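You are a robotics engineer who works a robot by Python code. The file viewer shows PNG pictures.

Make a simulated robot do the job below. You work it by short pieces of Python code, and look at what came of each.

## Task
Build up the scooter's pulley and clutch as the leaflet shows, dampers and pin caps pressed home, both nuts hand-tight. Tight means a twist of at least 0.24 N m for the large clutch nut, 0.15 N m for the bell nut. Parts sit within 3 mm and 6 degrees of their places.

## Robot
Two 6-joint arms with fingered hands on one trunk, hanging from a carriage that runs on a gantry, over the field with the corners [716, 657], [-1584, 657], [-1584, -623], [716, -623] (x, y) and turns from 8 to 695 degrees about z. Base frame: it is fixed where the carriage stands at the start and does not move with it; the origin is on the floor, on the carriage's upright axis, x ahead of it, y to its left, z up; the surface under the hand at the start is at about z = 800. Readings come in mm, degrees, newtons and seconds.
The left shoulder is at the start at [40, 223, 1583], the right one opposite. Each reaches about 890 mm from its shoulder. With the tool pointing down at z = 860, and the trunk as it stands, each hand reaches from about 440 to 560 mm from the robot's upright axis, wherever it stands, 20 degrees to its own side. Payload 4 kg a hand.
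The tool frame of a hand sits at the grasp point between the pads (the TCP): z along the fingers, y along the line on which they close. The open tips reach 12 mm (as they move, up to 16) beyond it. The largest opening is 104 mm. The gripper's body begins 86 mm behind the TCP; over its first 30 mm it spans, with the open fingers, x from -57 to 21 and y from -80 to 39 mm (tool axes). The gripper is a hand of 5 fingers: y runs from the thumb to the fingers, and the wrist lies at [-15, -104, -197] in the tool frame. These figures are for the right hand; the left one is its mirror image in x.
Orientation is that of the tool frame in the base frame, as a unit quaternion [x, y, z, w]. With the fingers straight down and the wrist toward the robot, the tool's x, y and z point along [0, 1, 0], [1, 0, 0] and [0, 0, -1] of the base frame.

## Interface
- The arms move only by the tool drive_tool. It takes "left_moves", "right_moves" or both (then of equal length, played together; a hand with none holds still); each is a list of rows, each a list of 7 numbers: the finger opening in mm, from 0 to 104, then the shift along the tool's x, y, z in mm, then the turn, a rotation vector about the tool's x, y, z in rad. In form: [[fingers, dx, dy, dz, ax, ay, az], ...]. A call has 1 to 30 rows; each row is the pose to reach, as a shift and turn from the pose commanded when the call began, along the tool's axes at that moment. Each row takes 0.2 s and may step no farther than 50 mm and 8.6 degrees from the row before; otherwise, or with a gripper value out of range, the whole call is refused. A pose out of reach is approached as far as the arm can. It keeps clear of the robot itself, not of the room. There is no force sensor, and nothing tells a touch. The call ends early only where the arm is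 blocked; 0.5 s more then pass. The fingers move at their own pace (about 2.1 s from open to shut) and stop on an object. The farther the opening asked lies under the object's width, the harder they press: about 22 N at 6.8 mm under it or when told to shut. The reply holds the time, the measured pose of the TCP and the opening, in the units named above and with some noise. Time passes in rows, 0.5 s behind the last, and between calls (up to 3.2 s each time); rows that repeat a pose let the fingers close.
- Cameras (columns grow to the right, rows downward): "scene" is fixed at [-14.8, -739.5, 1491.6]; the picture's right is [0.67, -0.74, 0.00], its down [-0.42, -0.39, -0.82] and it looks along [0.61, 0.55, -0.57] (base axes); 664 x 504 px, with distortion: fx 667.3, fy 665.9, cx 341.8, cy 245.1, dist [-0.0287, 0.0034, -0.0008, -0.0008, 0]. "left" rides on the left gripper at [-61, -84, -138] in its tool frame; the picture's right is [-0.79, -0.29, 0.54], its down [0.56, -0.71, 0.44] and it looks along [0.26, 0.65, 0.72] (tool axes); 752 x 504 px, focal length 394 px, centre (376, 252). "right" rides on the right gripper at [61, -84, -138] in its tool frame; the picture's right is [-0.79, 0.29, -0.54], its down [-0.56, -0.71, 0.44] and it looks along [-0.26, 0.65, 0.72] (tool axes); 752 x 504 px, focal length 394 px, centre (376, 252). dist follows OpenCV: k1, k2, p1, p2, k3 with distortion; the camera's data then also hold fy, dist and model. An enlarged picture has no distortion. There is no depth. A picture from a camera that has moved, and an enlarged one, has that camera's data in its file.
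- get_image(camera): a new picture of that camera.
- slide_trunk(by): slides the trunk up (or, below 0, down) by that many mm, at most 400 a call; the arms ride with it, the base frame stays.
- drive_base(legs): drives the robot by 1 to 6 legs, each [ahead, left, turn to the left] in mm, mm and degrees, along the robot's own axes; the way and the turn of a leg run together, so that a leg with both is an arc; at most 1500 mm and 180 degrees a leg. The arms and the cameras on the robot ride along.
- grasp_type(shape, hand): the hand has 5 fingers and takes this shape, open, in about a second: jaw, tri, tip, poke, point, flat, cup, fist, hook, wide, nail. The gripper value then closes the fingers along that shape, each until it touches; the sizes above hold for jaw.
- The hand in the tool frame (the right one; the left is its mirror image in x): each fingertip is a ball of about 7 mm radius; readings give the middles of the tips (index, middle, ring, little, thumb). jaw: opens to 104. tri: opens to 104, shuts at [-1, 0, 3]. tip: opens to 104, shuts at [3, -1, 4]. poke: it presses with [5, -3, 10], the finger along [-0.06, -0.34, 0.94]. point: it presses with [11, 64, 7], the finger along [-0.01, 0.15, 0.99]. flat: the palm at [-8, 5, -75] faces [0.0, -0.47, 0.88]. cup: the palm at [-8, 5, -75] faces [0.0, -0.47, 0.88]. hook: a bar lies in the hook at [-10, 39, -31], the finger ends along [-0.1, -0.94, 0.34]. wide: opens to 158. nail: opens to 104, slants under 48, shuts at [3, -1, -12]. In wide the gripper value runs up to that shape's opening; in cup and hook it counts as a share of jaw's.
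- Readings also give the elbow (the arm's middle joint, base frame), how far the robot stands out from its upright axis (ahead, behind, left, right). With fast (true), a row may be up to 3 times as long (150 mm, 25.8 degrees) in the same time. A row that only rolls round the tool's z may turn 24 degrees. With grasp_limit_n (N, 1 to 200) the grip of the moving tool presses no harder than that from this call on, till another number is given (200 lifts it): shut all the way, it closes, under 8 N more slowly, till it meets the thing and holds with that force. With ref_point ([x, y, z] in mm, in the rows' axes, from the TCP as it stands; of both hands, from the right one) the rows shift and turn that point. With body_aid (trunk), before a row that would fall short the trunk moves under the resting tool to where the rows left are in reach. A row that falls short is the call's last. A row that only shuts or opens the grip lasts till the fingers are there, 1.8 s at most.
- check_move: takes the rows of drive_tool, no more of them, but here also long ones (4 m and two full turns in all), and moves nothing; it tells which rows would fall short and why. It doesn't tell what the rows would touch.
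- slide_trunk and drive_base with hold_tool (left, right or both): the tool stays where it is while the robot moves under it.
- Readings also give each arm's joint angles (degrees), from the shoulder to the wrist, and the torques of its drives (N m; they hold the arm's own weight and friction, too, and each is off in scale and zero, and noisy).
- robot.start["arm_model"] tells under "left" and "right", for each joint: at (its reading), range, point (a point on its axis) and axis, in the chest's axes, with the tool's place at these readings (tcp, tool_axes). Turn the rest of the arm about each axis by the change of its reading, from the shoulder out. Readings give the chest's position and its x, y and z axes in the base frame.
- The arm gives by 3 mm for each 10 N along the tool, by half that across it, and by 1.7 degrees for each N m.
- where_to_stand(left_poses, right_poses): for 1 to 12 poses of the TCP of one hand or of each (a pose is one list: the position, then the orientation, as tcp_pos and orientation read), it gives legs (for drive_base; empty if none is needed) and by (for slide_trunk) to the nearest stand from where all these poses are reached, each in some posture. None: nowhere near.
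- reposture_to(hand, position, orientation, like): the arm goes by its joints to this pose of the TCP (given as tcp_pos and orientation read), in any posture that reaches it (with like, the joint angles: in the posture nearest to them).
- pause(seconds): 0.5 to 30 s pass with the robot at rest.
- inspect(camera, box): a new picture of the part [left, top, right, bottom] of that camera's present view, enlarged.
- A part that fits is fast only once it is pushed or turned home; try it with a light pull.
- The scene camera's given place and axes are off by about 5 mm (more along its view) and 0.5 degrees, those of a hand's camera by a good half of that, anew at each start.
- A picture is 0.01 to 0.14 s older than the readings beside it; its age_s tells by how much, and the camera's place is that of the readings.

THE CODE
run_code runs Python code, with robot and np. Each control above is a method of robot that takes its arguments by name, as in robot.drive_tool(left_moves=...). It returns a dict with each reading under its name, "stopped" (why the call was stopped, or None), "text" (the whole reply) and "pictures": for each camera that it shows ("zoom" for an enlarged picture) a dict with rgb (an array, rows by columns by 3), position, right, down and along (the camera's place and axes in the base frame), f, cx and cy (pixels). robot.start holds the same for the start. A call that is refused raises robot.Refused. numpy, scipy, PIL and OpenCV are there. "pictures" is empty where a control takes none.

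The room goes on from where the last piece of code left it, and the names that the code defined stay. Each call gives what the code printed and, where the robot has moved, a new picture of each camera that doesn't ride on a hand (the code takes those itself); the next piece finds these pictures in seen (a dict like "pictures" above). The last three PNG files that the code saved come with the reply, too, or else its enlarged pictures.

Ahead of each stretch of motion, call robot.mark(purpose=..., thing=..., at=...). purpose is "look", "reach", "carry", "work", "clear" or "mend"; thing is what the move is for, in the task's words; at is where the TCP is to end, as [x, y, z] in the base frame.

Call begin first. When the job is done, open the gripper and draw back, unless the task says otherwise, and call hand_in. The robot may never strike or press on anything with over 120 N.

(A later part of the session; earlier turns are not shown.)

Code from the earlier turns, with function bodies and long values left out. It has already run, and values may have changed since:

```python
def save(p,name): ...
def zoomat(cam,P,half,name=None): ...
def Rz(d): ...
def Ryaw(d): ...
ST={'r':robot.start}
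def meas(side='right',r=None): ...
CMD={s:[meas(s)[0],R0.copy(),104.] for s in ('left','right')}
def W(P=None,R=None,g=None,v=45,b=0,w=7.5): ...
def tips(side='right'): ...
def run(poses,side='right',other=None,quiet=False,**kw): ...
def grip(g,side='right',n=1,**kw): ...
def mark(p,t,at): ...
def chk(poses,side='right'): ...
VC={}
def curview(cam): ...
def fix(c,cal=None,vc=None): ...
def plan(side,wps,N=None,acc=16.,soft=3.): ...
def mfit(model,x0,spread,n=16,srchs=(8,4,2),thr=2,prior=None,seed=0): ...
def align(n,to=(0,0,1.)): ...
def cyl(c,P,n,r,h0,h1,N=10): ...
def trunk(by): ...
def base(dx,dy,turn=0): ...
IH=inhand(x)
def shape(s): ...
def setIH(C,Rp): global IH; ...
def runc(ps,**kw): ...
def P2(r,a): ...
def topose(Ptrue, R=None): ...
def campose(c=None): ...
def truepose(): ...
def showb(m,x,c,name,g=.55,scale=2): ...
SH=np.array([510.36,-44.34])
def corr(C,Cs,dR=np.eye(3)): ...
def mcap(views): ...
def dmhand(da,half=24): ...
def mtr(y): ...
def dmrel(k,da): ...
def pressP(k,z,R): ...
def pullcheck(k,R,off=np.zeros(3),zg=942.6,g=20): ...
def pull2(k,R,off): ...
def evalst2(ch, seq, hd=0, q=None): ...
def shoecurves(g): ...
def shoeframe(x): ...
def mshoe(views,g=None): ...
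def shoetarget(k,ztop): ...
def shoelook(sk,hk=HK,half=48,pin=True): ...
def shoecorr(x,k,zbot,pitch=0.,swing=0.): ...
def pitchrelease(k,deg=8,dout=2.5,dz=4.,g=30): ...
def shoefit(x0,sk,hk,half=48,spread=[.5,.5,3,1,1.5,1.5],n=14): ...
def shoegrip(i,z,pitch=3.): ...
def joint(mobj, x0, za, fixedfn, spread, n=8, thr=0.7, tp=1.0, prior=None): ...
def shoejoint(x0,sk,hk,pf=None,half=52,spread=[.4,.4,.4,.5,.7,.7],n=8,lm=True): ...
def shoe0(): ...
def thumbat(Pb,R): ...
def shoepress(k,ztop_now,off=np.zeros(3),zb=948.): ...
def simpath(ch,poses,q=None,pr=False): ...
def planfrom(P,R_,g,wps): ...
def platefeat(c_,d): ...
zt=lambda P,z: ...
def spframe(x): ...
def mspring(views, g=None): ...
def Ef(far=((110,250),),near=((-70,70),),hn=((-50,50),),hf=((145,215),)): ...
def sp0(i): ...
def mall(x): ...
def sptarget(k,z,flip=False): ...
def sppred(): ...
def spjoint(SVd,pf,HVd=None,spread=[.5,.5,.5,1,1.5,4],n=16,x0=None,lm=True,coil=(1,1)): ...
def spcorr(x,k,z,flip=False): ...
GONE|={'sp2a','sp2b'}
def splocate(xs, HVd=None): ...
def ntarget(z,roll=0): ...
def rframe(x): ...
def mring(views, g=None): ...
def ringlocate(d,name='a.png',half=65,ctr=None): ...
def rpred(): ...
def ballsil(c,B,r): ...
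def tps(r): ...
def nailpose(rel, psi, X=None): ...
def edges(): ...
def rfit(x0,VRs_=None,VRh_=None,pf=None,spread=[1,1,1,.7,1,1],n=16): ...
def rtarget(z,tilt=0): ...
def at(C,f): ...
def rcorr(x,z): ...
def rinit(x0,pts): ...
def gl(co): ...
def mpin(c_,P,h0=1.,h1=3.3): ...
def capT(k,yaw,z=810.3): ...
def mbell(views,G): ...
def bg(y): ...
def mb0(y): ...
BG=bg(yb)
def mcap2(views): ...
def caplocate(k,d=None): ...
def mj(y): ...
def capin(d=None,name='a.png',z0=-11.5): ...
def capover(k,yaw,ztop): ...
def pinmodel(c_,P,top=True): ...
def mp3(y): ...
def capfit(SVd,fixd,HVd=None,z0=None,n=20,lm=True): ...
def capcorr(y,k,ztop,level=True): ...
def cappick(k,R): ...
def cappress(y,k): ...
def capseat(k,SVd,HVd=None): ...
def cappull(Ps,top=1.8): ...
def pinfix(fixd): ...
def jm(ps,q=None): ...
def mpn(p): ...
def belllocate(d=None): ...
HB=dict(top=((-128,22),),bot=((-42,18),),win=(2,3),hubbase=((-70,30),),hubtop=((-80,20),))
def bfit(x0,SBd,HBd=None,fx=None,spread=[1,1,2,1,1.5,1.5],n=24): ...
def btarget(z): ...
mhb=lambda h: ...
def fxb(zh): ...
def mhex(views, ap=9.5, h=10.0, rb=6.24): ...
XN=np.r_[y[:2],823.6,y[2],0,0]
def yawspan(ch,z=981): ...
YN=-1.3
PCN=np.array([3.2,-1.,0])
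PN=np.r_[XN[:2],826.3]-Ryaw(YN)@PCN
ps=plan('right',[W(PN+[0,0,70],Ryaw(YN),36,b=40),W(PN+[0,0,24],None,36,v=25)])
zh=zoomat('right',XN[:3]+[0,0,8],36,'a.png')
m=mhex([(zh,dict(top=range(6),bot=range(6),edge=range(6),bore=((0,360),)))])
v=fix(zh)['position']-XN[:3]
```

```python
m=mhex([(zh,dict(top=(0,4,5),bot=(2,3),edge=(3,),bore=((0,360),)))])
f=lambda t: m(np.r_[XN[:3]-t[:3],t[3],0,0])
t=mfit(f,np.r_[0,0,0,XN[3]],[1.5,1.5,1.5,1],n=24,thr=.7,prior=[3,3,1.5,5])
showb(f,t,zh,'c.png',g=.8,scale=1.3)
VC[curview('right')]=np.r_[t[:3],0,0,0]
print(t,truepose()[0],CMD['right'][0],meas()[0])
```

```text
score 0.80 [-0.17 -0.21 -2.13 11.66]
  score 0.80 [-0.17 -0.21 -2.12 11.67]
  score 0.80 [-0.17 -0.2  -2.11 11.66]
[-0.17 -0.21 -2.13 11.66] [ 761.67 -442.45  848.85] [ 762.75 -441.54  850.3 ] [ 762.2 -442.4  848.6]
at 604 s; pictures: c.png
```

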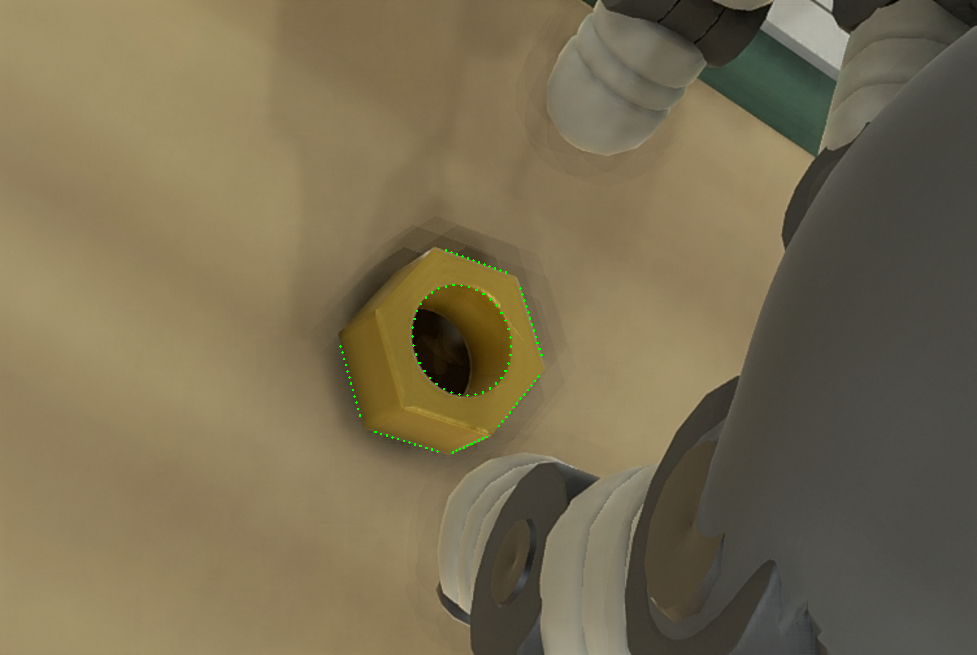

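```python
PN=np.r_[XN[:2],826.3]-Ryaw(YN)@np.array([3.8,-1.3,0])
Pc=topose(PN)
runc(plan('right',[W(Pc,Ryaw(YN),30,v=14)]))
grip(0,grasp_limit_n=12)
print(tips()[[0,4]],ST['r']['right_joint torques'])
zh=zoomat('right',XN[:3],30,'a.png'); zs=zoomat('scene',XN[:3]+[0,0,8],45,'b.png')
```

```text
right t 605.4 tcp [ 765.2 -441.3  825.4] err [ 1.1  -0.07 -2.35] rot err [-0.16  0.    0.17] yaw -1.1 w 27.7 stopped None
right t 606.9 tcp [ 764.8 -441.1  825.3] err [ 0.7   0.13 -2.45] rot err [-0.24  0.08  0.17] yaw -1.1 w 10.5 stopped None
[[  5.2  12.3   5.3]
 [ -1.7 -14.2   2.5]] [5.48, 8.45, 2.44, 6.3, -0.6, 0.81, 0.05]
at 607 s; pictures: scene, a.png, b.png
```

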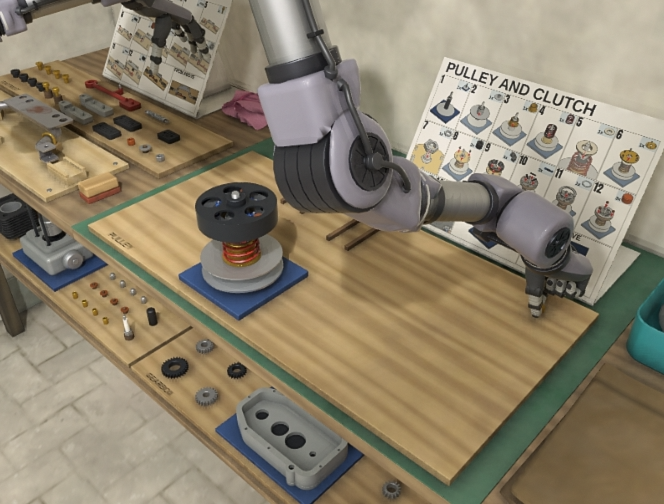

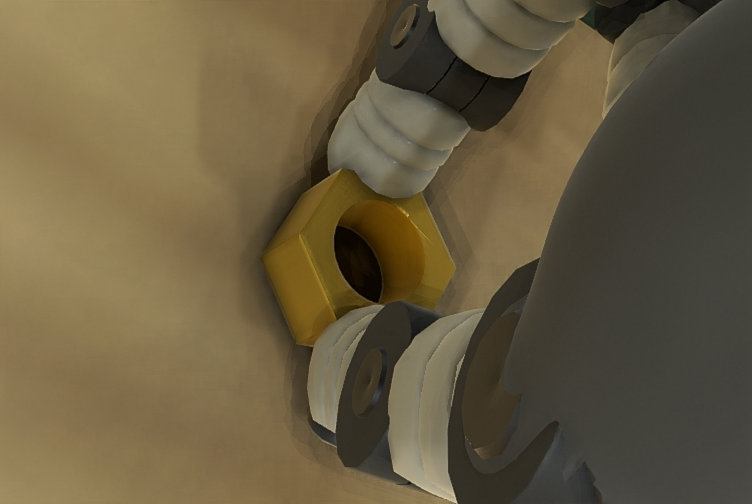

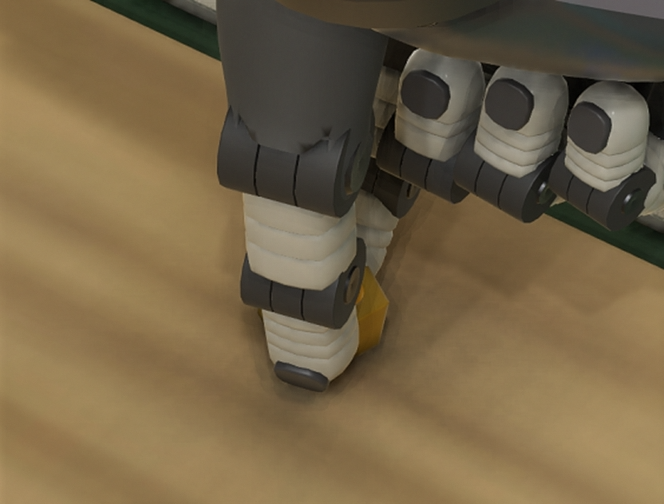

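```python
zh=zoomat('right',XN[:3],24,'a.png')
HN=dict(top=(2,4,5,1),bot=(2,),edge=(1,2),bore=((-10,360),))
HN=dict(top=(1,2,5),bot=(2,),edge=(1,),bore=((40,330),))
m=mhex([(zh,HN)])
x=mfit(m,XN,[2,2,2,4,3,3],n=40,thr=.7,prior=[3,3,2,8,8,8])
showb(m,x,zh,'c.png',g=.8,scale=1.3)
Pt,Rt=campose(); print(Pt, Rt.T@(x[:3]-Pt))
print([ (Pt+Rt@t_) for t_ in tips()[[0,4]]])
print(ST['r']['text'][:200])
```

```text
score 0.78 [ 762.07 -438.6   823.9    18.85    0.65   -0.03]
  score 0.78 [ 762.02 -438.58  823.98   18.92    0.61   -0.18]
  score 0.78 [ 762.06 -438.58  823.93   19.02    0.55   -0.26]
[ 763.6  -440.95  826.23] [ 2.33 -1.57  2.33]
[array([ 775.98, -436.  ,  820.86]), array([ 749.36, -442.39,  823.79])]
clock: 606.9
left_tcp_pos: [705.8, 344.7, 1029.4]
left_orientation: [0.704, 0.71, 0.0, 0.0]
left_grip_width: 103.7
left_shape: jaw
left_fingertips: [[-10.9, 57.8, 3.2], [10.0, 59.1, 3.7], [30.9, 58.7,
at 607 s; pictures: a.png, c.png
```

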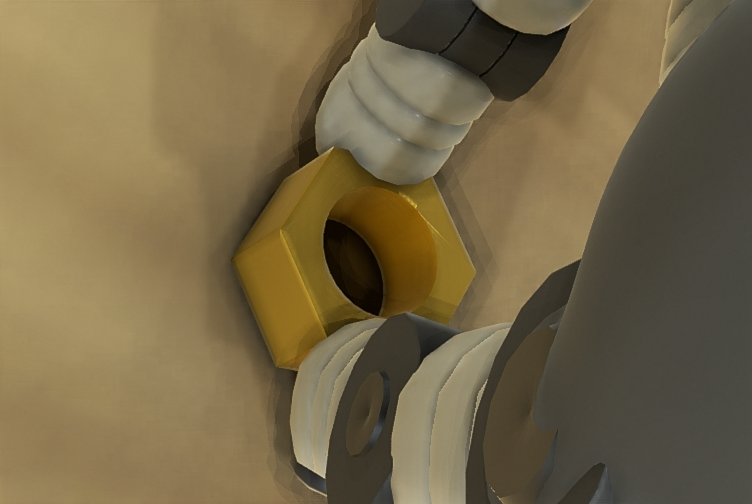

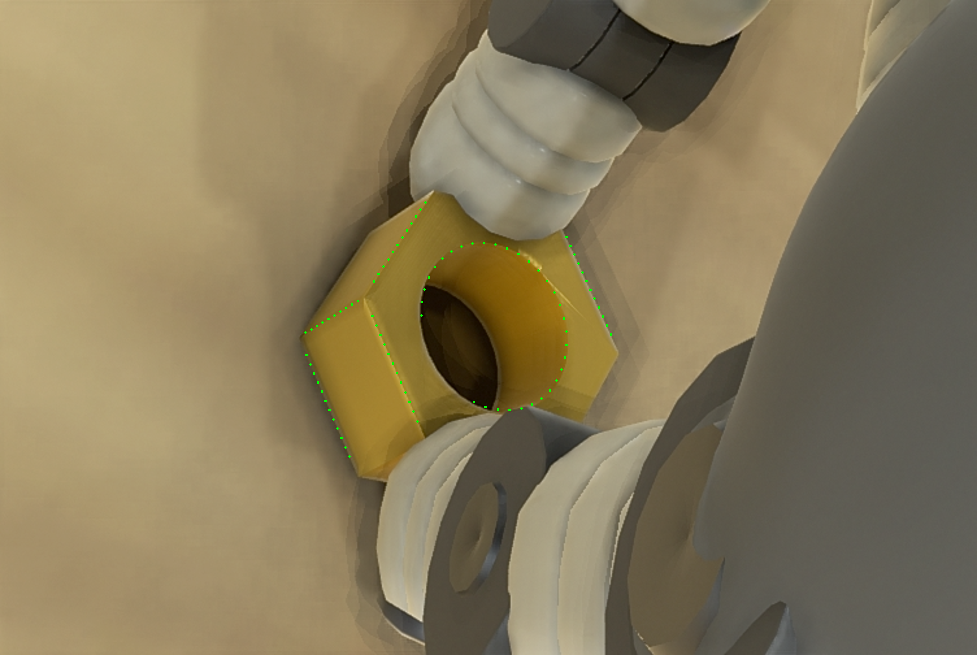

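```python
GONE.add('nutS'); setIH(*rframe(x)); print(IH[0])
ch=np.array(ST['r']['chest position'])
mark('carry','bell nut',[SH[0],SH[1],992])
P0=CMD['right'][0].copy()
ps=plan('right',[W(P0+[0,0,20],None,0,v=8,b=8),W(P0+[0,0,50],None,0,v=25,b=20),W([745,-438,955],Ryaw(105),0,v=30,w=8)])
print(len(ps),jm(ps)[:2],chk(ps))
runc(ps)
print(tips()[[0,4]])
xp=rpred(); zh=zoomat('right',xp[:3],24,'a.png')
m=mhex([(zh,HN)]); showb(m,xp,zh,'c.png',g=.8,scale=1.)
```

```text
[ 2.33 -1.57  2.33]
21 ([2, 2, 2, 5, 4, 11, 11, 11, 10, 9, 8, 7, 7, 7, 6, 6, 6, 4, 2, 1, 0], [25, 26, 26, 28, 30, 32, 35, 37, 39, 41, 42, 42, 42, 37, 31, 25, 19, 16, 14, 13, 13]) every row is in reach
right t 611.5 tcp [ 745.7 -437.6  953.7] err [ 0.7  0.4 -1.3] rot err [-0.14  0.21  0.4 ] yaw 105.4 w 12.4 stopped None
[[  6.2  12.6   3.7]
 [  0.  -16.4   3.5]]
at 611 s; pictures: scene, a.png, c.png
```

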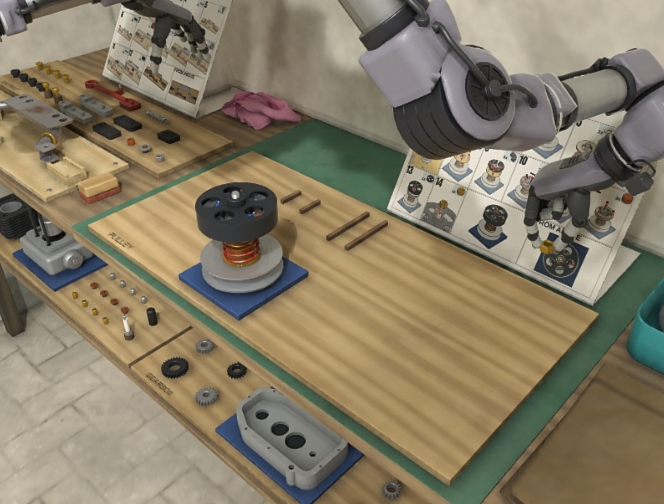

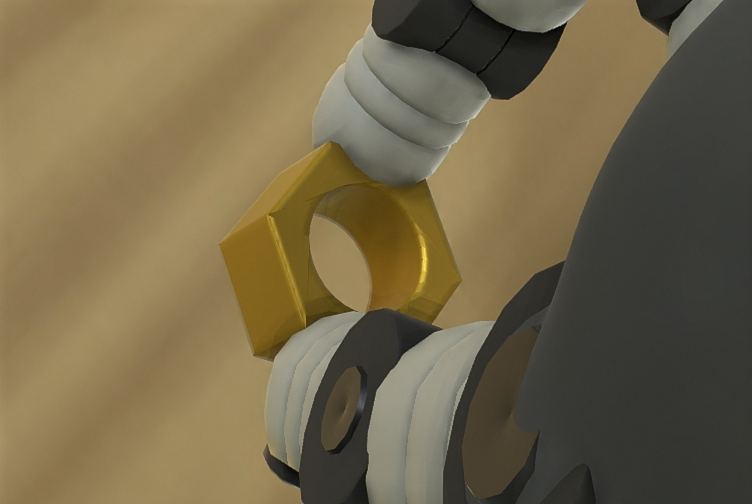

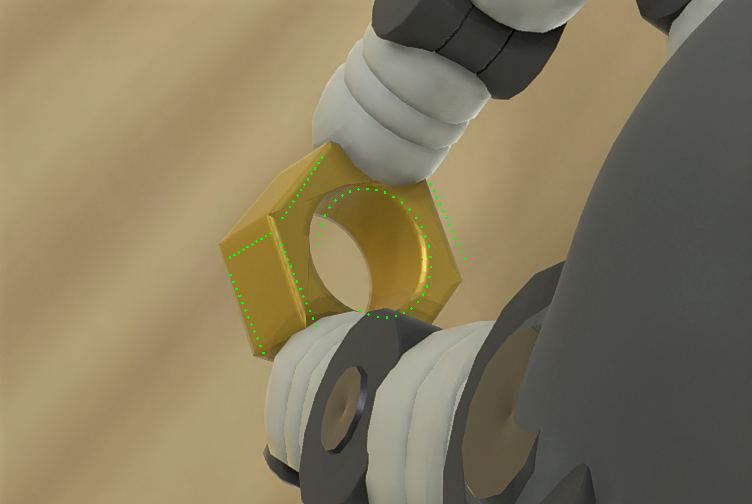

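```python
zs=zoomat('scene',xp[:3],30,'b.png')
x=mfit(m,xp,[2,2,2,4,4,4],n=40,thr=.7,prior=[3,3,2,8,8,8])
showb(m,x,zh,'c.png',g=.8,scale=1.2); setIH(*rframe(x)); print(IH[0],np.degrees(IH[1][:2,2]))
v=fix(zs)['position']-x[:3]; print(np.degrees(np.arctan2(v[1],v[0])))
ms=mhex([(zs,dict(top=range(6),bot=range(6),edge=range(6),bore=((0,360),)))]); showb(ms,x,zs,'a.png',g=.8,scale=1.2)
```

```text
score 0.80 [ 742.16 -439.7   950.41  118.78   -0.14    2.7 ]
  score 0.79 [ 742.16 -439.68  950.39  118.81   -0.07    2.63]
  score 0.79 [ 742.28 -439.33  949.39  119.8     0.37   -1.51]
[ 2.76 -0.46  3.81] [-0.42  2.6 ]
-158.44660872087348
at 611 s; pictures: b.png, c.png, a.png
```

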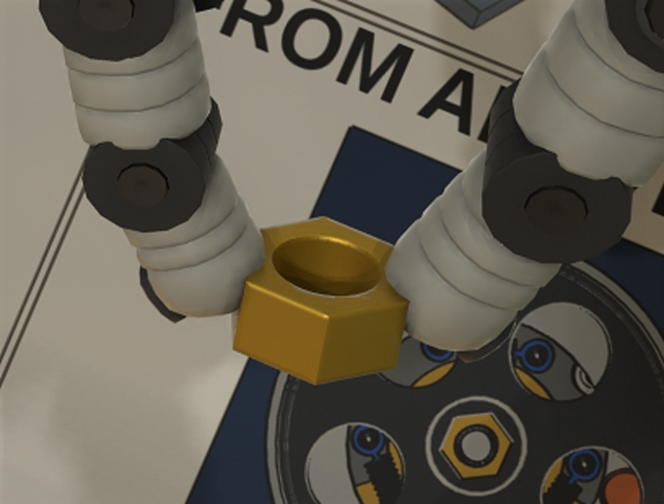

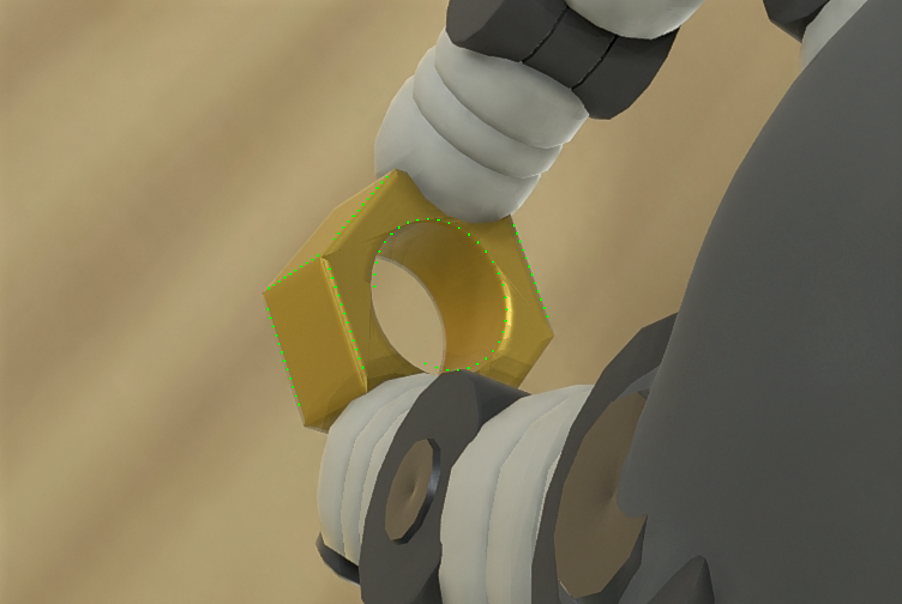

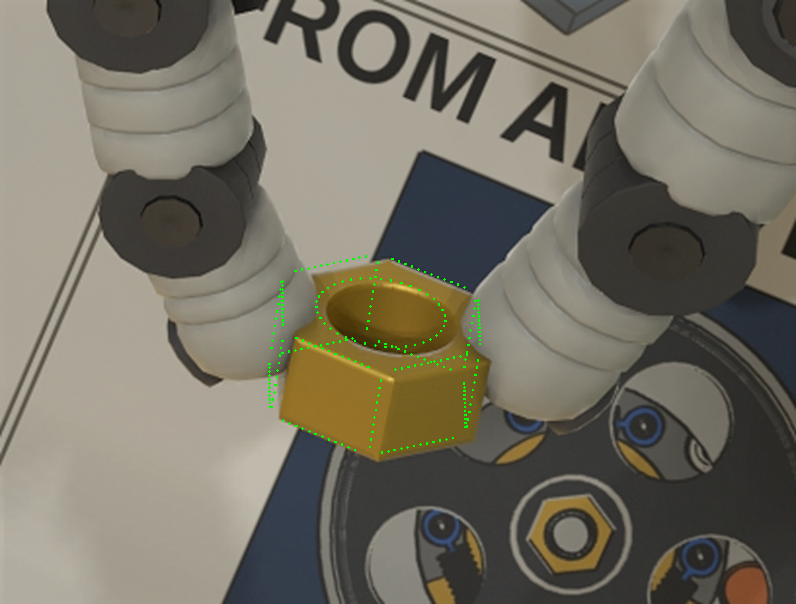

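```python
trunk(60)
base(-249,396)
ch=np.array(ST['r']['chest position']); print(ch,ST['r']['right_joint angles'],tips()[[0,4]])
xp=rpred(); print(xp)
zh=zoomat('right',(xp[:3]+np.r_[SH,970])/2,45,'a.png')
```

```text
[369.5, 4.2, 1557.2] None
right t 612.8 tcp [ 745.8 -437.9 1013.6] err [ 0.8  0.1 -1.4] rot err [-0.14  0.21  0.4 ] yaw 105.4 w 12.4 stopped None
base [121.5, 400.7, 0.3] [121.7, 397.0, 1555.4] None
right t 615.8 tcp [ 496.   -47.2 1013.9] err [0. 0. 0.] rot err [-0.16  0.33 -0.05] yaw 104.9 w 10.9 stopped None
[ 121.7  397.  1555.4] [11.8, 34.8, 0.0, 72.1, 67.9, -102.6, -112.0] [[  6.8  11.3   5. ]
 [ -1.  -14.4   2.8]]
[ 491.27  -48.62 1008.56  118.42   -0.05    2.82]
at 616 s; pictures: scene, a.png
```

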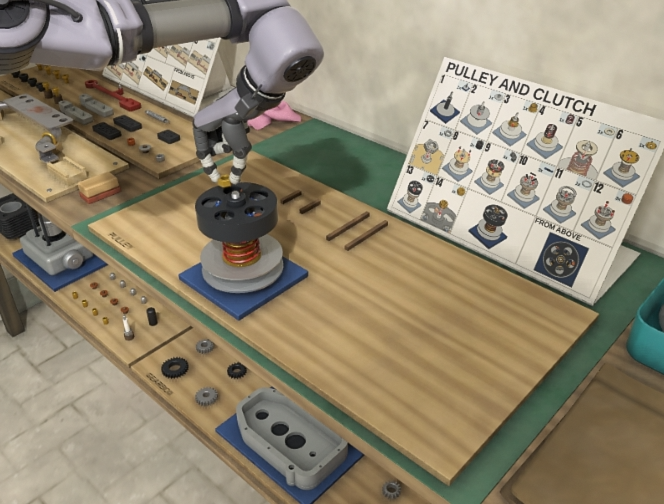

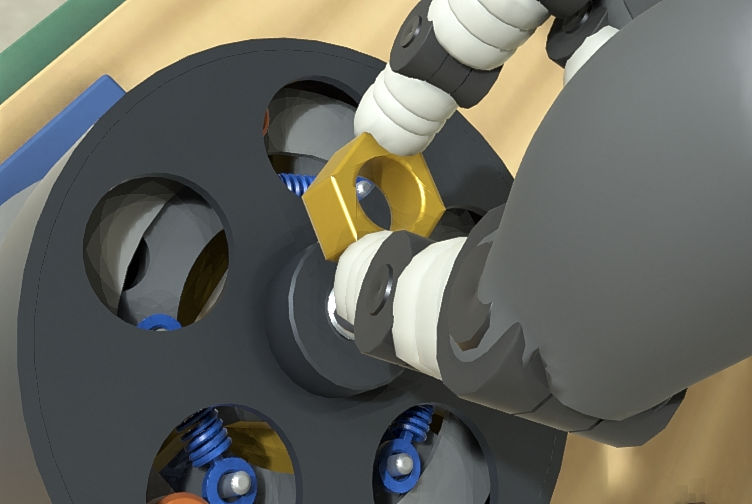

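```python
Pn,_=corr(xp[:3],np.r_[SH,991.5])
runc(plan('right',[W(Pn+[-2,0,6],Ryaw(105),0,v=12,b=5),W(Pn,None,0,v=6)]))
xp=rpred(); print(xp,tips()[[0,4]])
zh=zoomat('right',xp[:3]-[0,0,8],30,'a.png'); zs=zoomat('scene',xp[:3]-[0,0,12],30,'b.png')
```

```text
right t 617.8 tcp [514.5 -42.8 997. ] err [-0.59  0.12  0.16] rot err [-0.16  0.33 -0.05] yaw 104.9 w 10.9 stopped None
[513.38 -44.39 992.76 118.43  -0.02   2.82] [[  6.8  11.3   5. ]
 [  0.2 -14.8   2.4]]
at 618 s; pictures: scene, a.png, b.png
```

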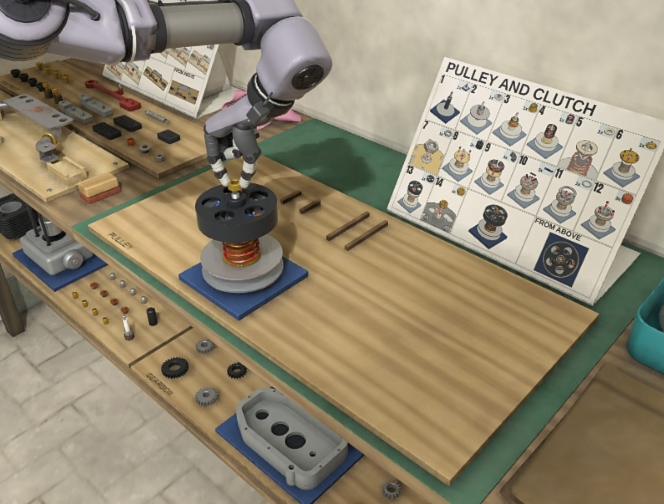

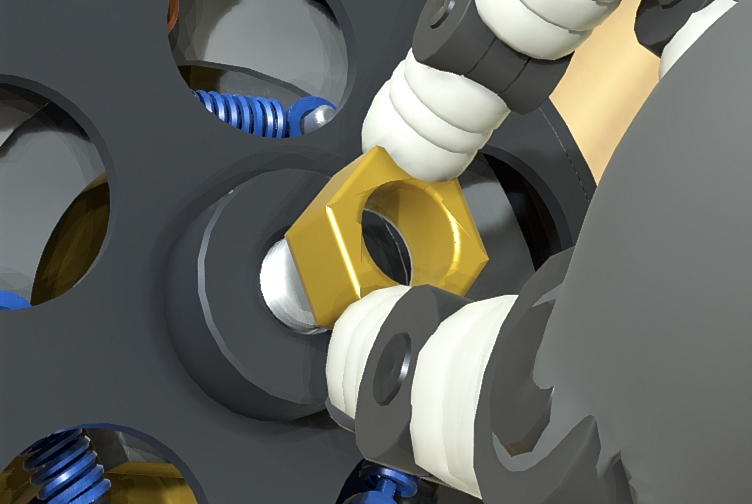

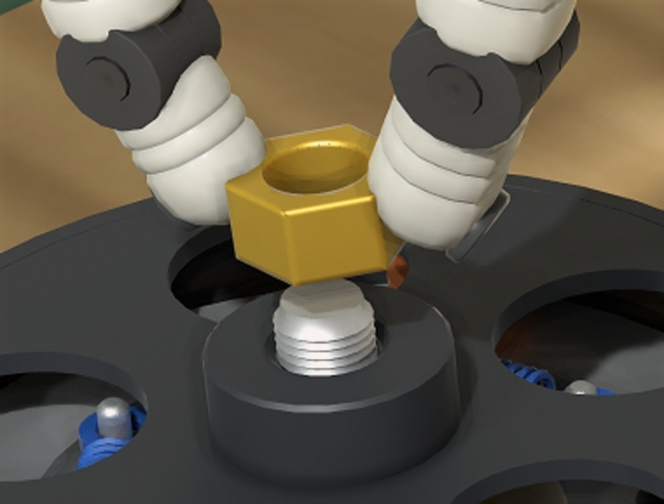

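```python
XB=np.array([510.5,-44.6,958.35,-86.6,0,0])
zb=zoomat('right',XB[:3]+truepose()[1]@np.array([15,0,0]),62)
mh=mbell([(zb,HB)],BG); print(HB)
showb(mh,XB,zb,'a.png',g=.7,scale=1.2)
v=fix(zs)['position']-xp[:3]; print(np.degrees(np.arctan2(v[1],v[0])))
SN=dict(top=(1,2,4,5),bot=(1,2),edge=(1,2),bore=((-80,280),))
ms=mhex([(zs,SN),(zh,HN)]); showb(ms,xp,zs,'b.png',g=.8,scale=1.2); showb(ms,xp,zh,'c.png',g=.8,scale=1.2)
```

```text
{'top': ((-128, 22),), 'bot': ((-42, 18),), 'win': (2, 3), 'hubbase': ((-70, 30),), 'hubtop': ((-80, 20),)}
-127.34635118216475
at 618 s; pictures: a.png, b.png, c.png
```

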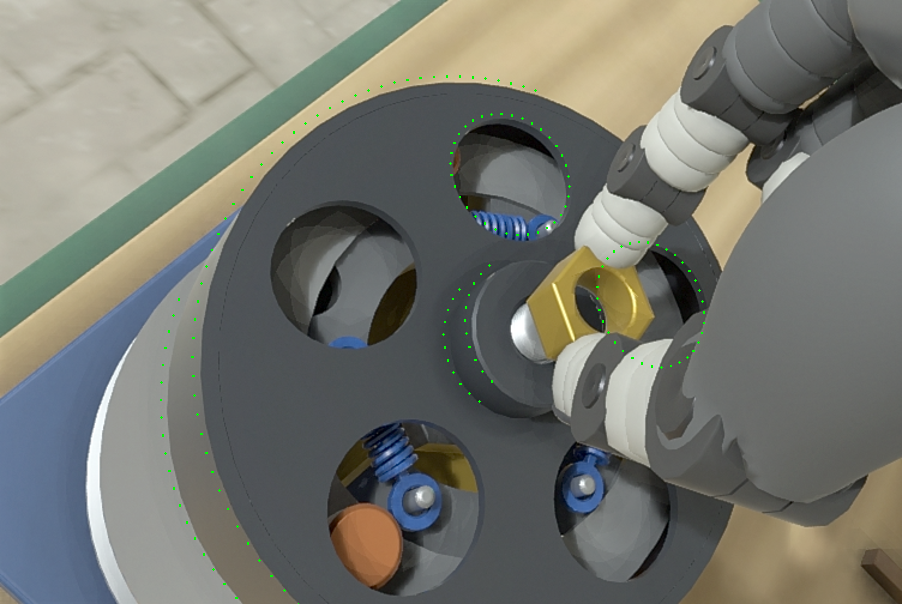

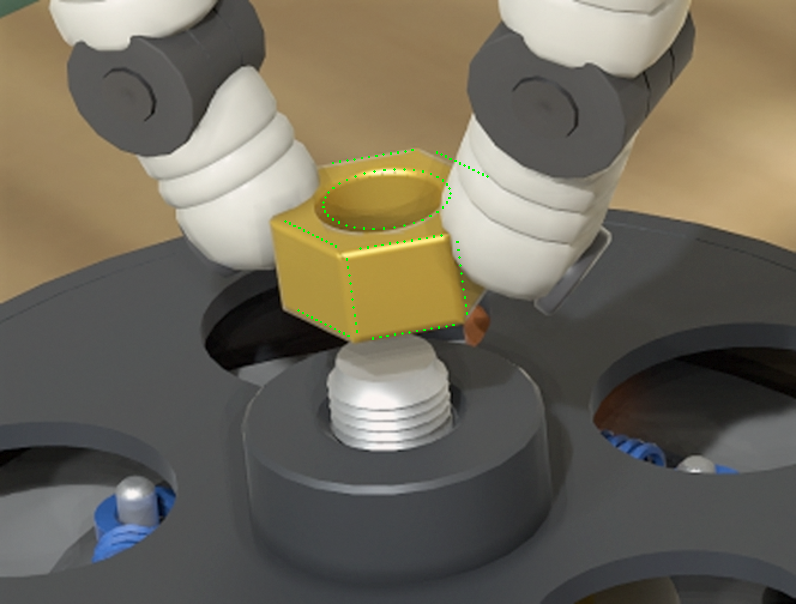

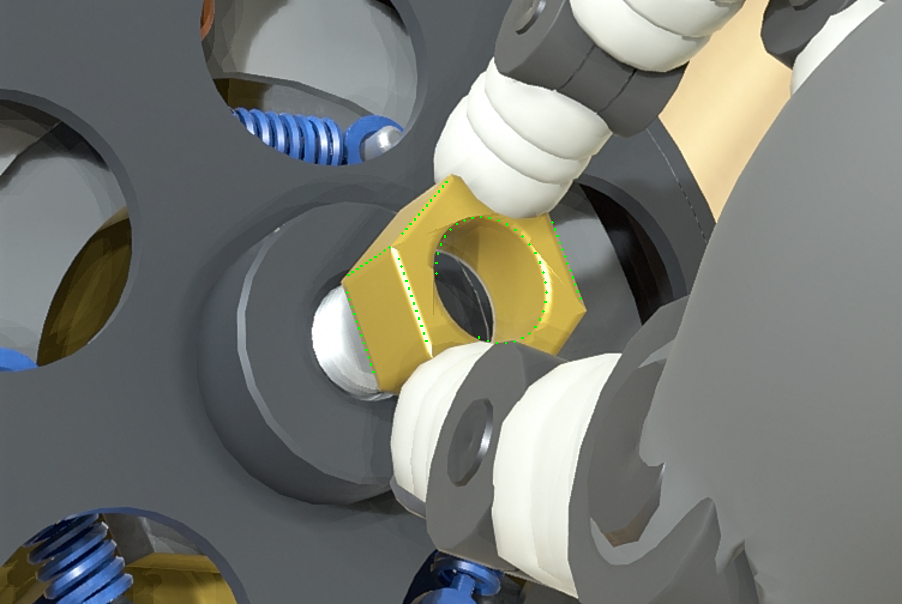

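```python
HB2={'top':((-128,22),),'win':(0,3,4),'hubtop':((-80,60),)}
def pinbell(zb,d=None):
    mh=mbell([(zb,d or HB2)],BG); v=curview('right')
    t=mfit(lambda t: mh(XB-np.r_[t,0,0,0]),np.zeros(3),[2.5,2.5,2.5],n=30,thr=.5,prior=[3,3,3]); VC[v]=VC.get(v,np.zeros(6))+np.r_[t,0,0,0]; return mh
mh=pinbell(zb); showb(mh,XB,zb,'a.png',g=.7,scale=1.2)
xp=rpred(); print(xp)
HN=dict(top=(1,2,5),bot=(2,1),edge=(1,),bore=((40,330),))
SN=dict(top=(1,2,5),bot=(1,2),edge=(0,1),bore=((-60,70),(100,280)))
ms=mhex([(zs,SN),(zh,HN)])
x=mfit(ms,xp,[1,1,1,2,3,3],n=30,thr=.7,prior=[3,3,2,8,8,8])
showb(ms,x,zs,'b.png',g=.8,scale=1.2); showb(ms,x,zh,'c.png',g=.8,scale=1.2)
C,Rp=rframe(x); print('bottom centre',C-10*Rp[:,2])
```

```text
score 0.50 [-1.75 -0.08  0.3 ]
  score 0.50 [-1.75 -0.08  0.3 ]
  score 0.50 [-1.76 -0.06  0.27]
[511.63 -44.48 993.06 118.43  -0.02   2.82]
  score 0.60 [511.31 -45.09 993.69 119.74  -1.29   2.63]
  score 0.60 [511.31 -45.1  993.67 119.7   -1.31   2.62]
  score 0.60 [511.31 -45.07 993.65 119.81  -1.32   2.62]
bottom centre [511.53 -45.55 983.7 ]
at 618 s; pictures: a.png, b.png, c.png
```

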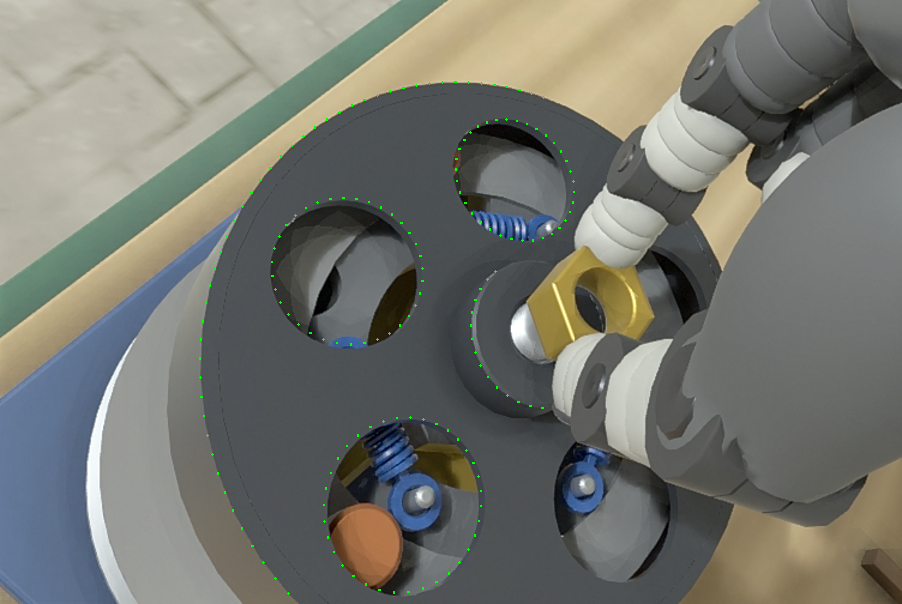

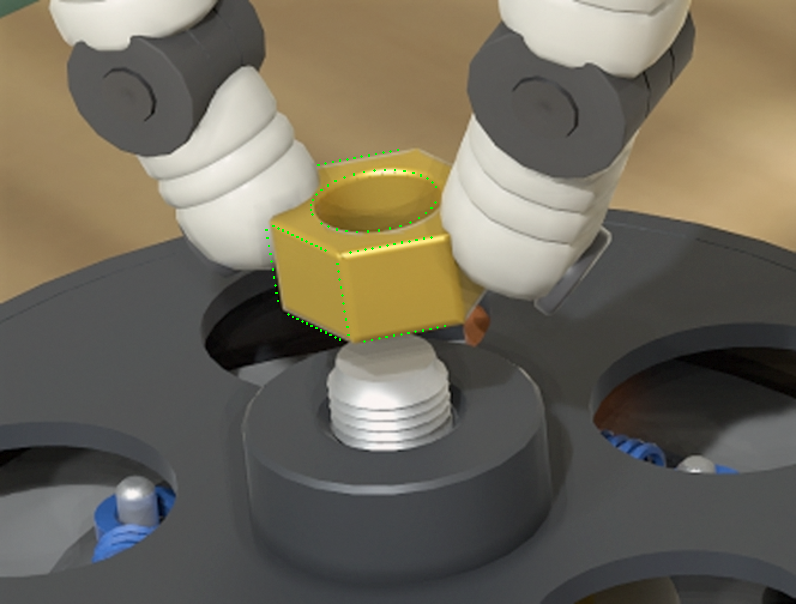

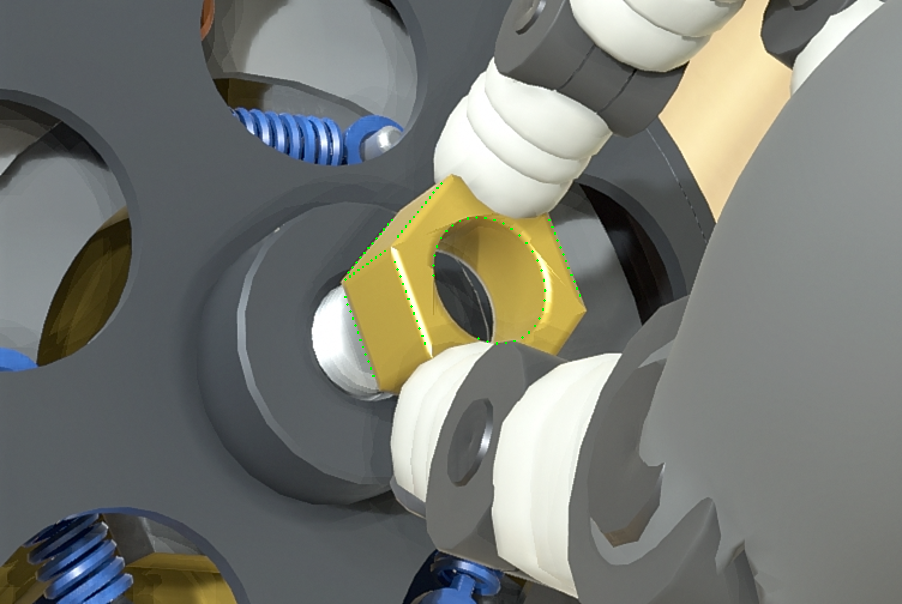

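```python
def mshaft(views):
    def m(y):
        o=[]
        for c_,d in views:
            v=fix(c_)['position'][:2]-y[:2]; b=np.degrees(np.arctan2(v[1],v[0]))
            for r,z_,a0,a1 in d.get('arcs',()):
                a=np.radians(b+np.linspace(a0,a1,max(6,int((a1-a0)/8)))); o.append((c_,np.c_[y[0]+r*np.cos(a),y[1]+r*np.sin(a),z_+y[2]+0*a]))
            for r,z0,z1,s_ in d.get('sides',()):
                o.append(cyl(c_,np.r_[y[:2],y[2]],np.array([0,0,1.]),r,z0,z1,N=10)[s_])
        return o
    return m
mS=mshaft([(zs,dict(arcs=[(15,958.35,-70,70),(4.6,976.6,-180,180),(15,968.9,-90,90)],sides=[(15,960,967.5,0),(15,960,967.5,1),(6,970,974,0),(6,970,974,1)])),(zh,dict(arcs=[(15,958.35,-60,80),(15,968.9,-90,90),(6,970,-70,70)]))])
showb(mS,np.r_[SH,0],zs,'b.png',g=.6,scale=1.5); showb(mS,np.r_[SH,0],zh,'c.png',g=.6,scale=1.3)
```

```text
at 618 s; pictures: b.png, c.png
```

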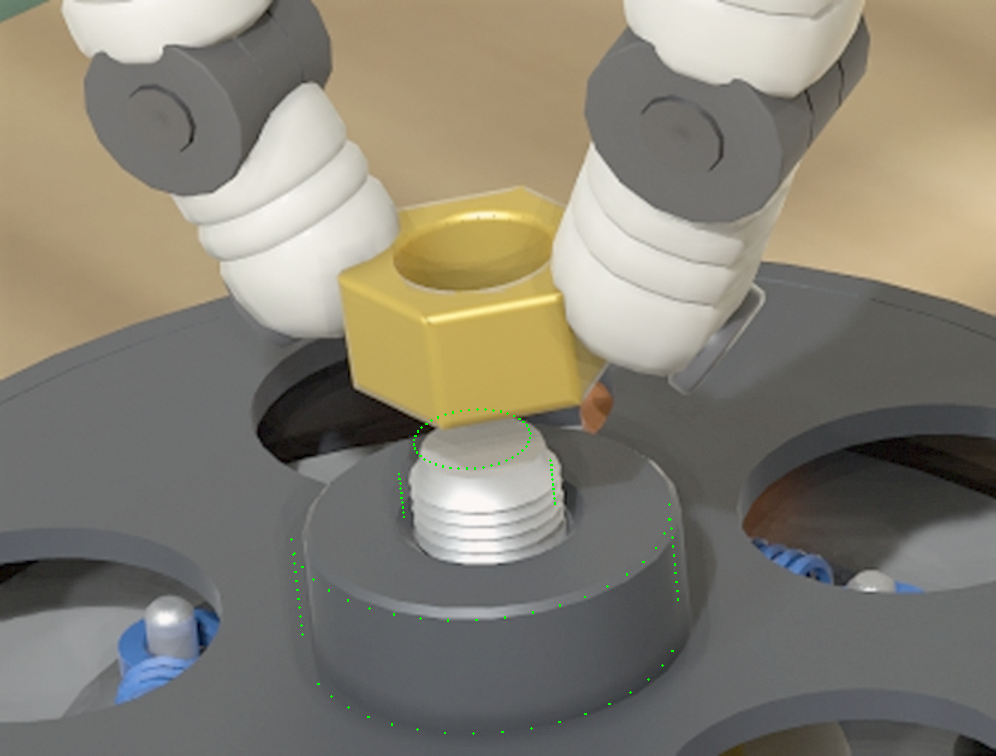

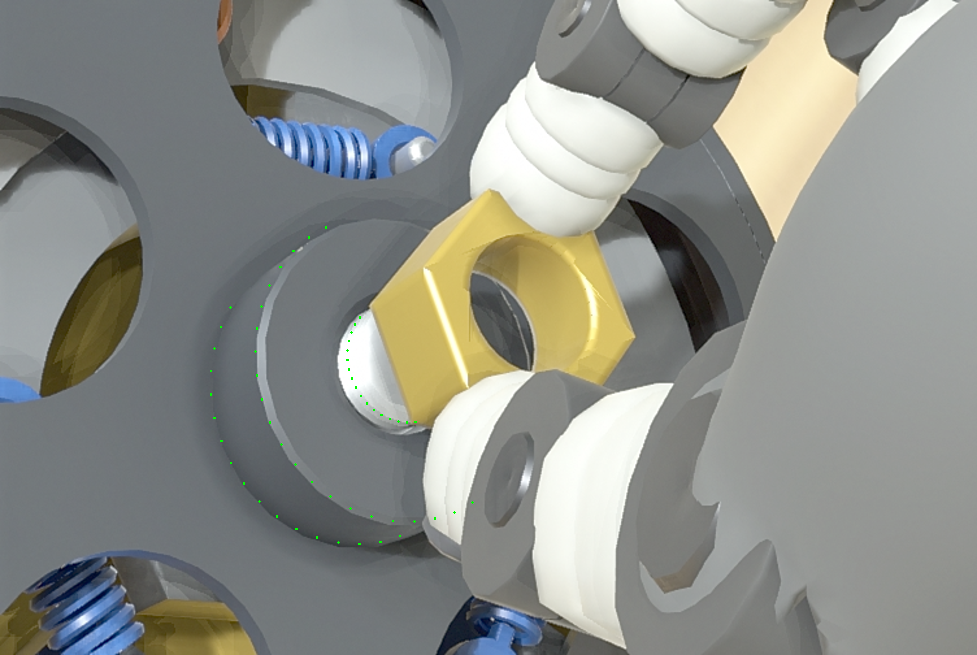

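```python
setIH(C,Rp); print(IH[0])
SH2=np.array([510.95,-44.8])
dR=align(Rp[:,2],(0,0,1.))
Pt,Rt=truepose()
def tgt(z): 
    Pn=np.r_[SH2,z]+dR@(Pt-C); return CMD['right'][0]+(Pn-Pt)
Rc=dR@CMD['right'][1]
ps=plan('right',[W(tgt(989.5),Rc,0,v=3,w=2,b=1),W(tgt(984.3),None,0,v=2)])
print(len(ps)); runc(ps)
print(tips()[[0,4]],ST['r']['right_joint torques'])
def nlook(x0=None,sn=None,hn=None,pin=True,HBd=None):
    global zs,zh,zb
    zb=zoomat('right',XB[:3]+truepose()[1]@np.array([15,0,0]),62)
    if pin: pinbell(zb,HBd)
    xp=rpred() if x0 is None else x0
    zh=zoomat('right',xp[:3]-[0,0,6],30); zs=zoomat('scene',xp[:3]-[0,0,8],30)
    ms=mhex([(zs,sn or SN),(zh,hn or HN)])
    x=mfit(ms,xp,[1,1,1.5,3,3,3],n=30,thr=.7,prior=[3,3,2,8,8,8])
    showb(ms,x,zs,'b.png',g=.8,scale=1.2); showb(ms,x,zh,'c.png',g=.8,scale=1.2)
    C,Rp=rframe(x); Pt,Rt=truepose(); print('nut',x,'bottom',C-10*Rp[:,2],'in hand',Rt.T@(C-Pt),'tcp',Pt); return x
x=nlook()
```

```text
[ 3.24 -0.97  3.19]
6
right t 619.2 tcp [514.3 -41.8 988. ] err [-0.5   0.97  0.54] rot err [-0.06  0.32  0.07] yaw 105.0 w 11.0 stopped None
[[  6.8  11.3   5. ]
 [  0.2 -14.8   2.4]] [12.42, 10.17, 2.13, 6.46, -0.16, 0.04, -0.04]
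  score 0.50 [-2.12  0.12  0.19]
  score 0.50 [-2.11  0.13  0.25]
  score 0.50 [-2.03 -0.04  0.56]
  score 0.57 [510.12 -45.43 985.   118.83   0.14  -0.1 ]
  score 0.57 [510.09 -45.35 984.94 118.78  -0.5    0.31]
  score 0.56 [510.07 -45.33 984.96 118.93  -0.57   0.23]
nut [510.12 -45.43 985.   118.83   0.14  -0.1 ] bottom [510.1  -45.41 975.  ] in hand [ 3.54 -1.3   2.13] tcp [513.26 -43.35 987.14]
at 619 s; pictures: scene, b.png, c.png
```

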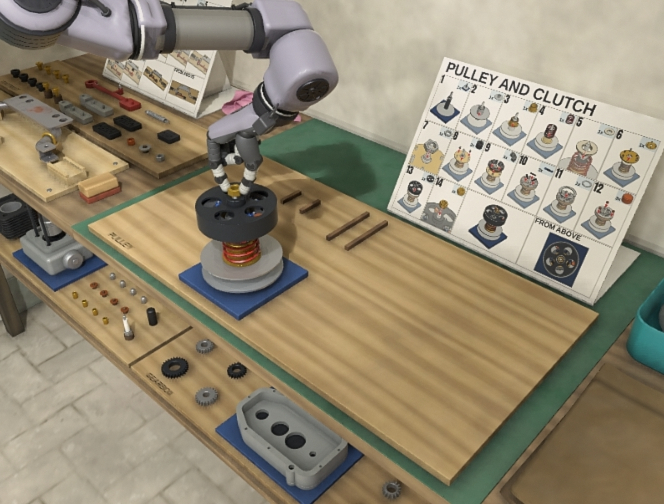

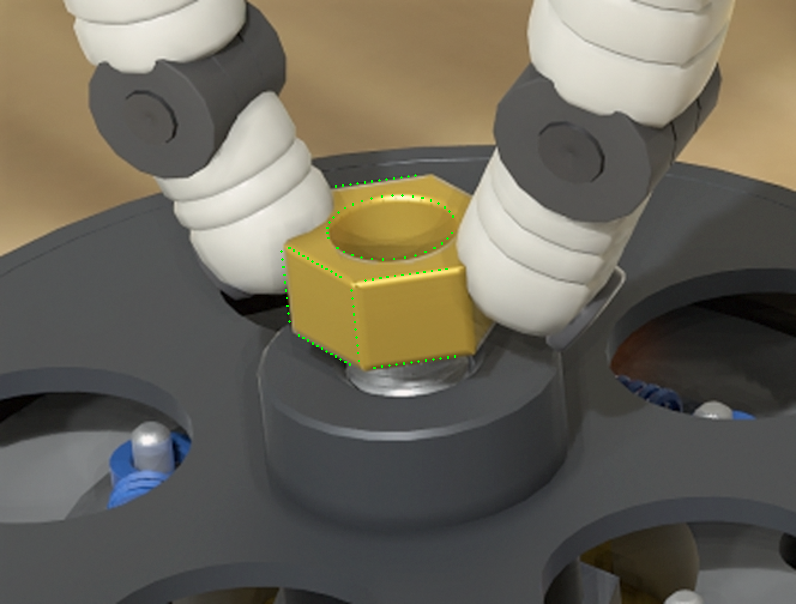

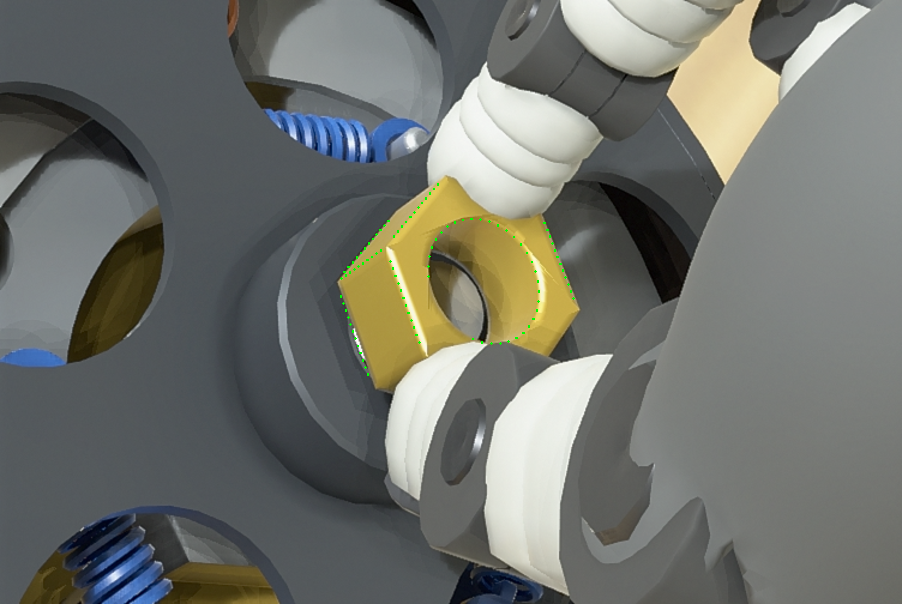

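```python
def turn3(axt,deg,dz,step=12.,shift=(0,0),g=None,pre=0.,npre=3):
    P0,Rr0,g0=CMD['right']; ax=P0+Rr0@np.asarray(axt,float); N=max(2,int(np.ceil(abs(deg)/step))+2); out=[]
    wts=np.ones(N); wts[0]=.45; wts[-1]=.3; wts[-2]=.7 if N>3 else 1; s=np.cumsum(wts)/wts.sum()
    for i,f in enumerate(s):
        Rr=Rz(deg*f); h=min(1,(i+1)/npre)
        out.append((ax+Rr@(P0-ax)+np.array([shift[0]*h,shift[1]*h,dz*f+pre*h]),Rr@Rr0,g0 if g is None else g))
    return out
mark('work','bell nut',[SH2[0],SH2[1],985])
ps=turn3([3.3,-1.1,7],-235,-.9,step=12,shift=(.6,.4),pre=-1.5,npre=2)
print(len(ps),jm(ps)[:2],chk(ps))
try: run(ps)
except robot.Refused as e: print('refused',e)
print(tips()[[0,4]],ST['r']['right_joint torques'],ST['r']['right_joint angles'])
```

```text
22 ([5, 11, 11, 11, 11, 13, 15, 18, 19, 18, 16, 14, 12, 10, 9, 9, 8, 8, 9, 9, 6, 3], [15, 23, 32, 41, 43, 44, 42, 36, 34, 33, 29, 25, 21, 18, 15, 13, 11, 10, 10, 10, 10, 11]) every row is in reach
right t 624.0 tcp [508.5 -43.1 986.3] err [-0.78 -0.72  1.24] rot err [-0.29  0.48 -0.03] yaw -130.0 w 11.0 stopped None
[[  5.1  11.7   4.5]
 [ -0.2 -14.8   2.8]] [11.75, 3.49, 2.3, 6.23, -0.85, 0.44, 0.02] [13.3, 7.6, 0.0, 65.5, -24.9, -103.4, 126.1]
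at 624 s; pictures: scene
```

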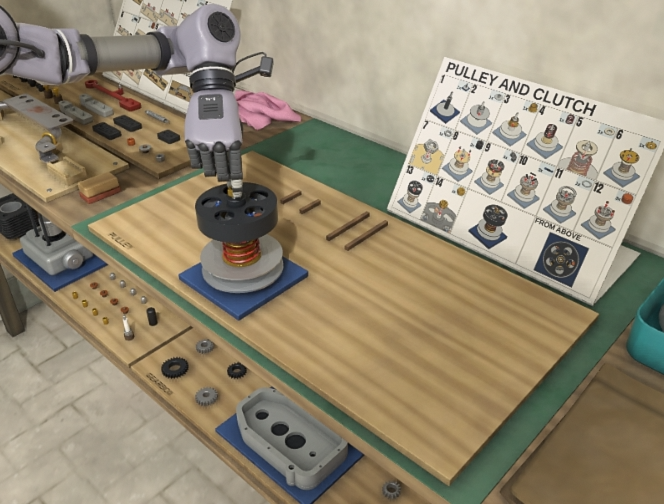

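```python
def winvis(P=None):
    # windows of the bell on the hand camera's free side
    Pt,Rt=truepose(); o=[]
    for k in range(5):
        w=XB[:3]+Rz(XB[3])@P2(BG['rw'],72*k); d=Rt.T@(w-XB[:3]); b=np.degrees(np.arctan2(d[1],d[0]))
        if -75<b<70: o.append(k)
    return tuple(o)
def nlook(x0=None,sn=None,hn=None,pin=True):
    global zs,zh,zb
    zb=zoomat('right',XB[:3]+truepose()[1]@np.array([15,0,0]),62)
    if pin:
        mh=pinbell(zb,{'top':((-128,22),),'win':winvis(),'hubtop':((-80,60),)}); showb(mh,XB,zb,'a.png',g=.7,scale=1.)
    xp=rpred() if x0 is None else x0
    zh=zoomat('right',xp[:3]-[0,0,6],30); zs=zoomat('scene',xp[:3]-[0,0,8],30)
    ms=mhex(([(zs,sn)] if sn else [])+[(zh,hn or HN)])
    x=mfit(ms,xp,[1,1,1.5,3,3,3],n=30,thr=.7,prior=[3,3,2,8,8,8])
    showb(ms,x,zs,'b.png',g=.8,scale=1.2) if sn else save(zs,'b.png'); showb(ms,x,zh,'c.png',g=.8,scale=1.2)
    C,Rp=rframe(x); Pt,Rt=truepose(); print('nut',x,'bottom',C-10*Rp[:,2],'in hand',Rt.T@(C-Pt),'tcp',Pt); return x
x=nlook()
```

```text
score 0.48 [-0.52 -1.3   0.5 ]
  score 0.48 [-0.37 -1.07  0.91]
  score 0.48 [-0.34 -0.96  1.19]
  score 0.70 [ 511.04  -44.17  985.12 -111.74    1.24    0.41]
  score 0.70 [ 511.02  -44.18  985.09 -111.75    1.24    0.41]
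  score 0.69 [ 511.06  -44.16  985.15 -111.75    1.26    0.44]
nut [ 511.04  -44.17  985.12 -111.74    1.24    0.41] bottom [510.82 -44.24 975.12] in hand [ 2.64 -1.23  1.57] tcp [508.27 -43.34 986.74]
at 624 s; pictures: a.png, b.png, c.png
```

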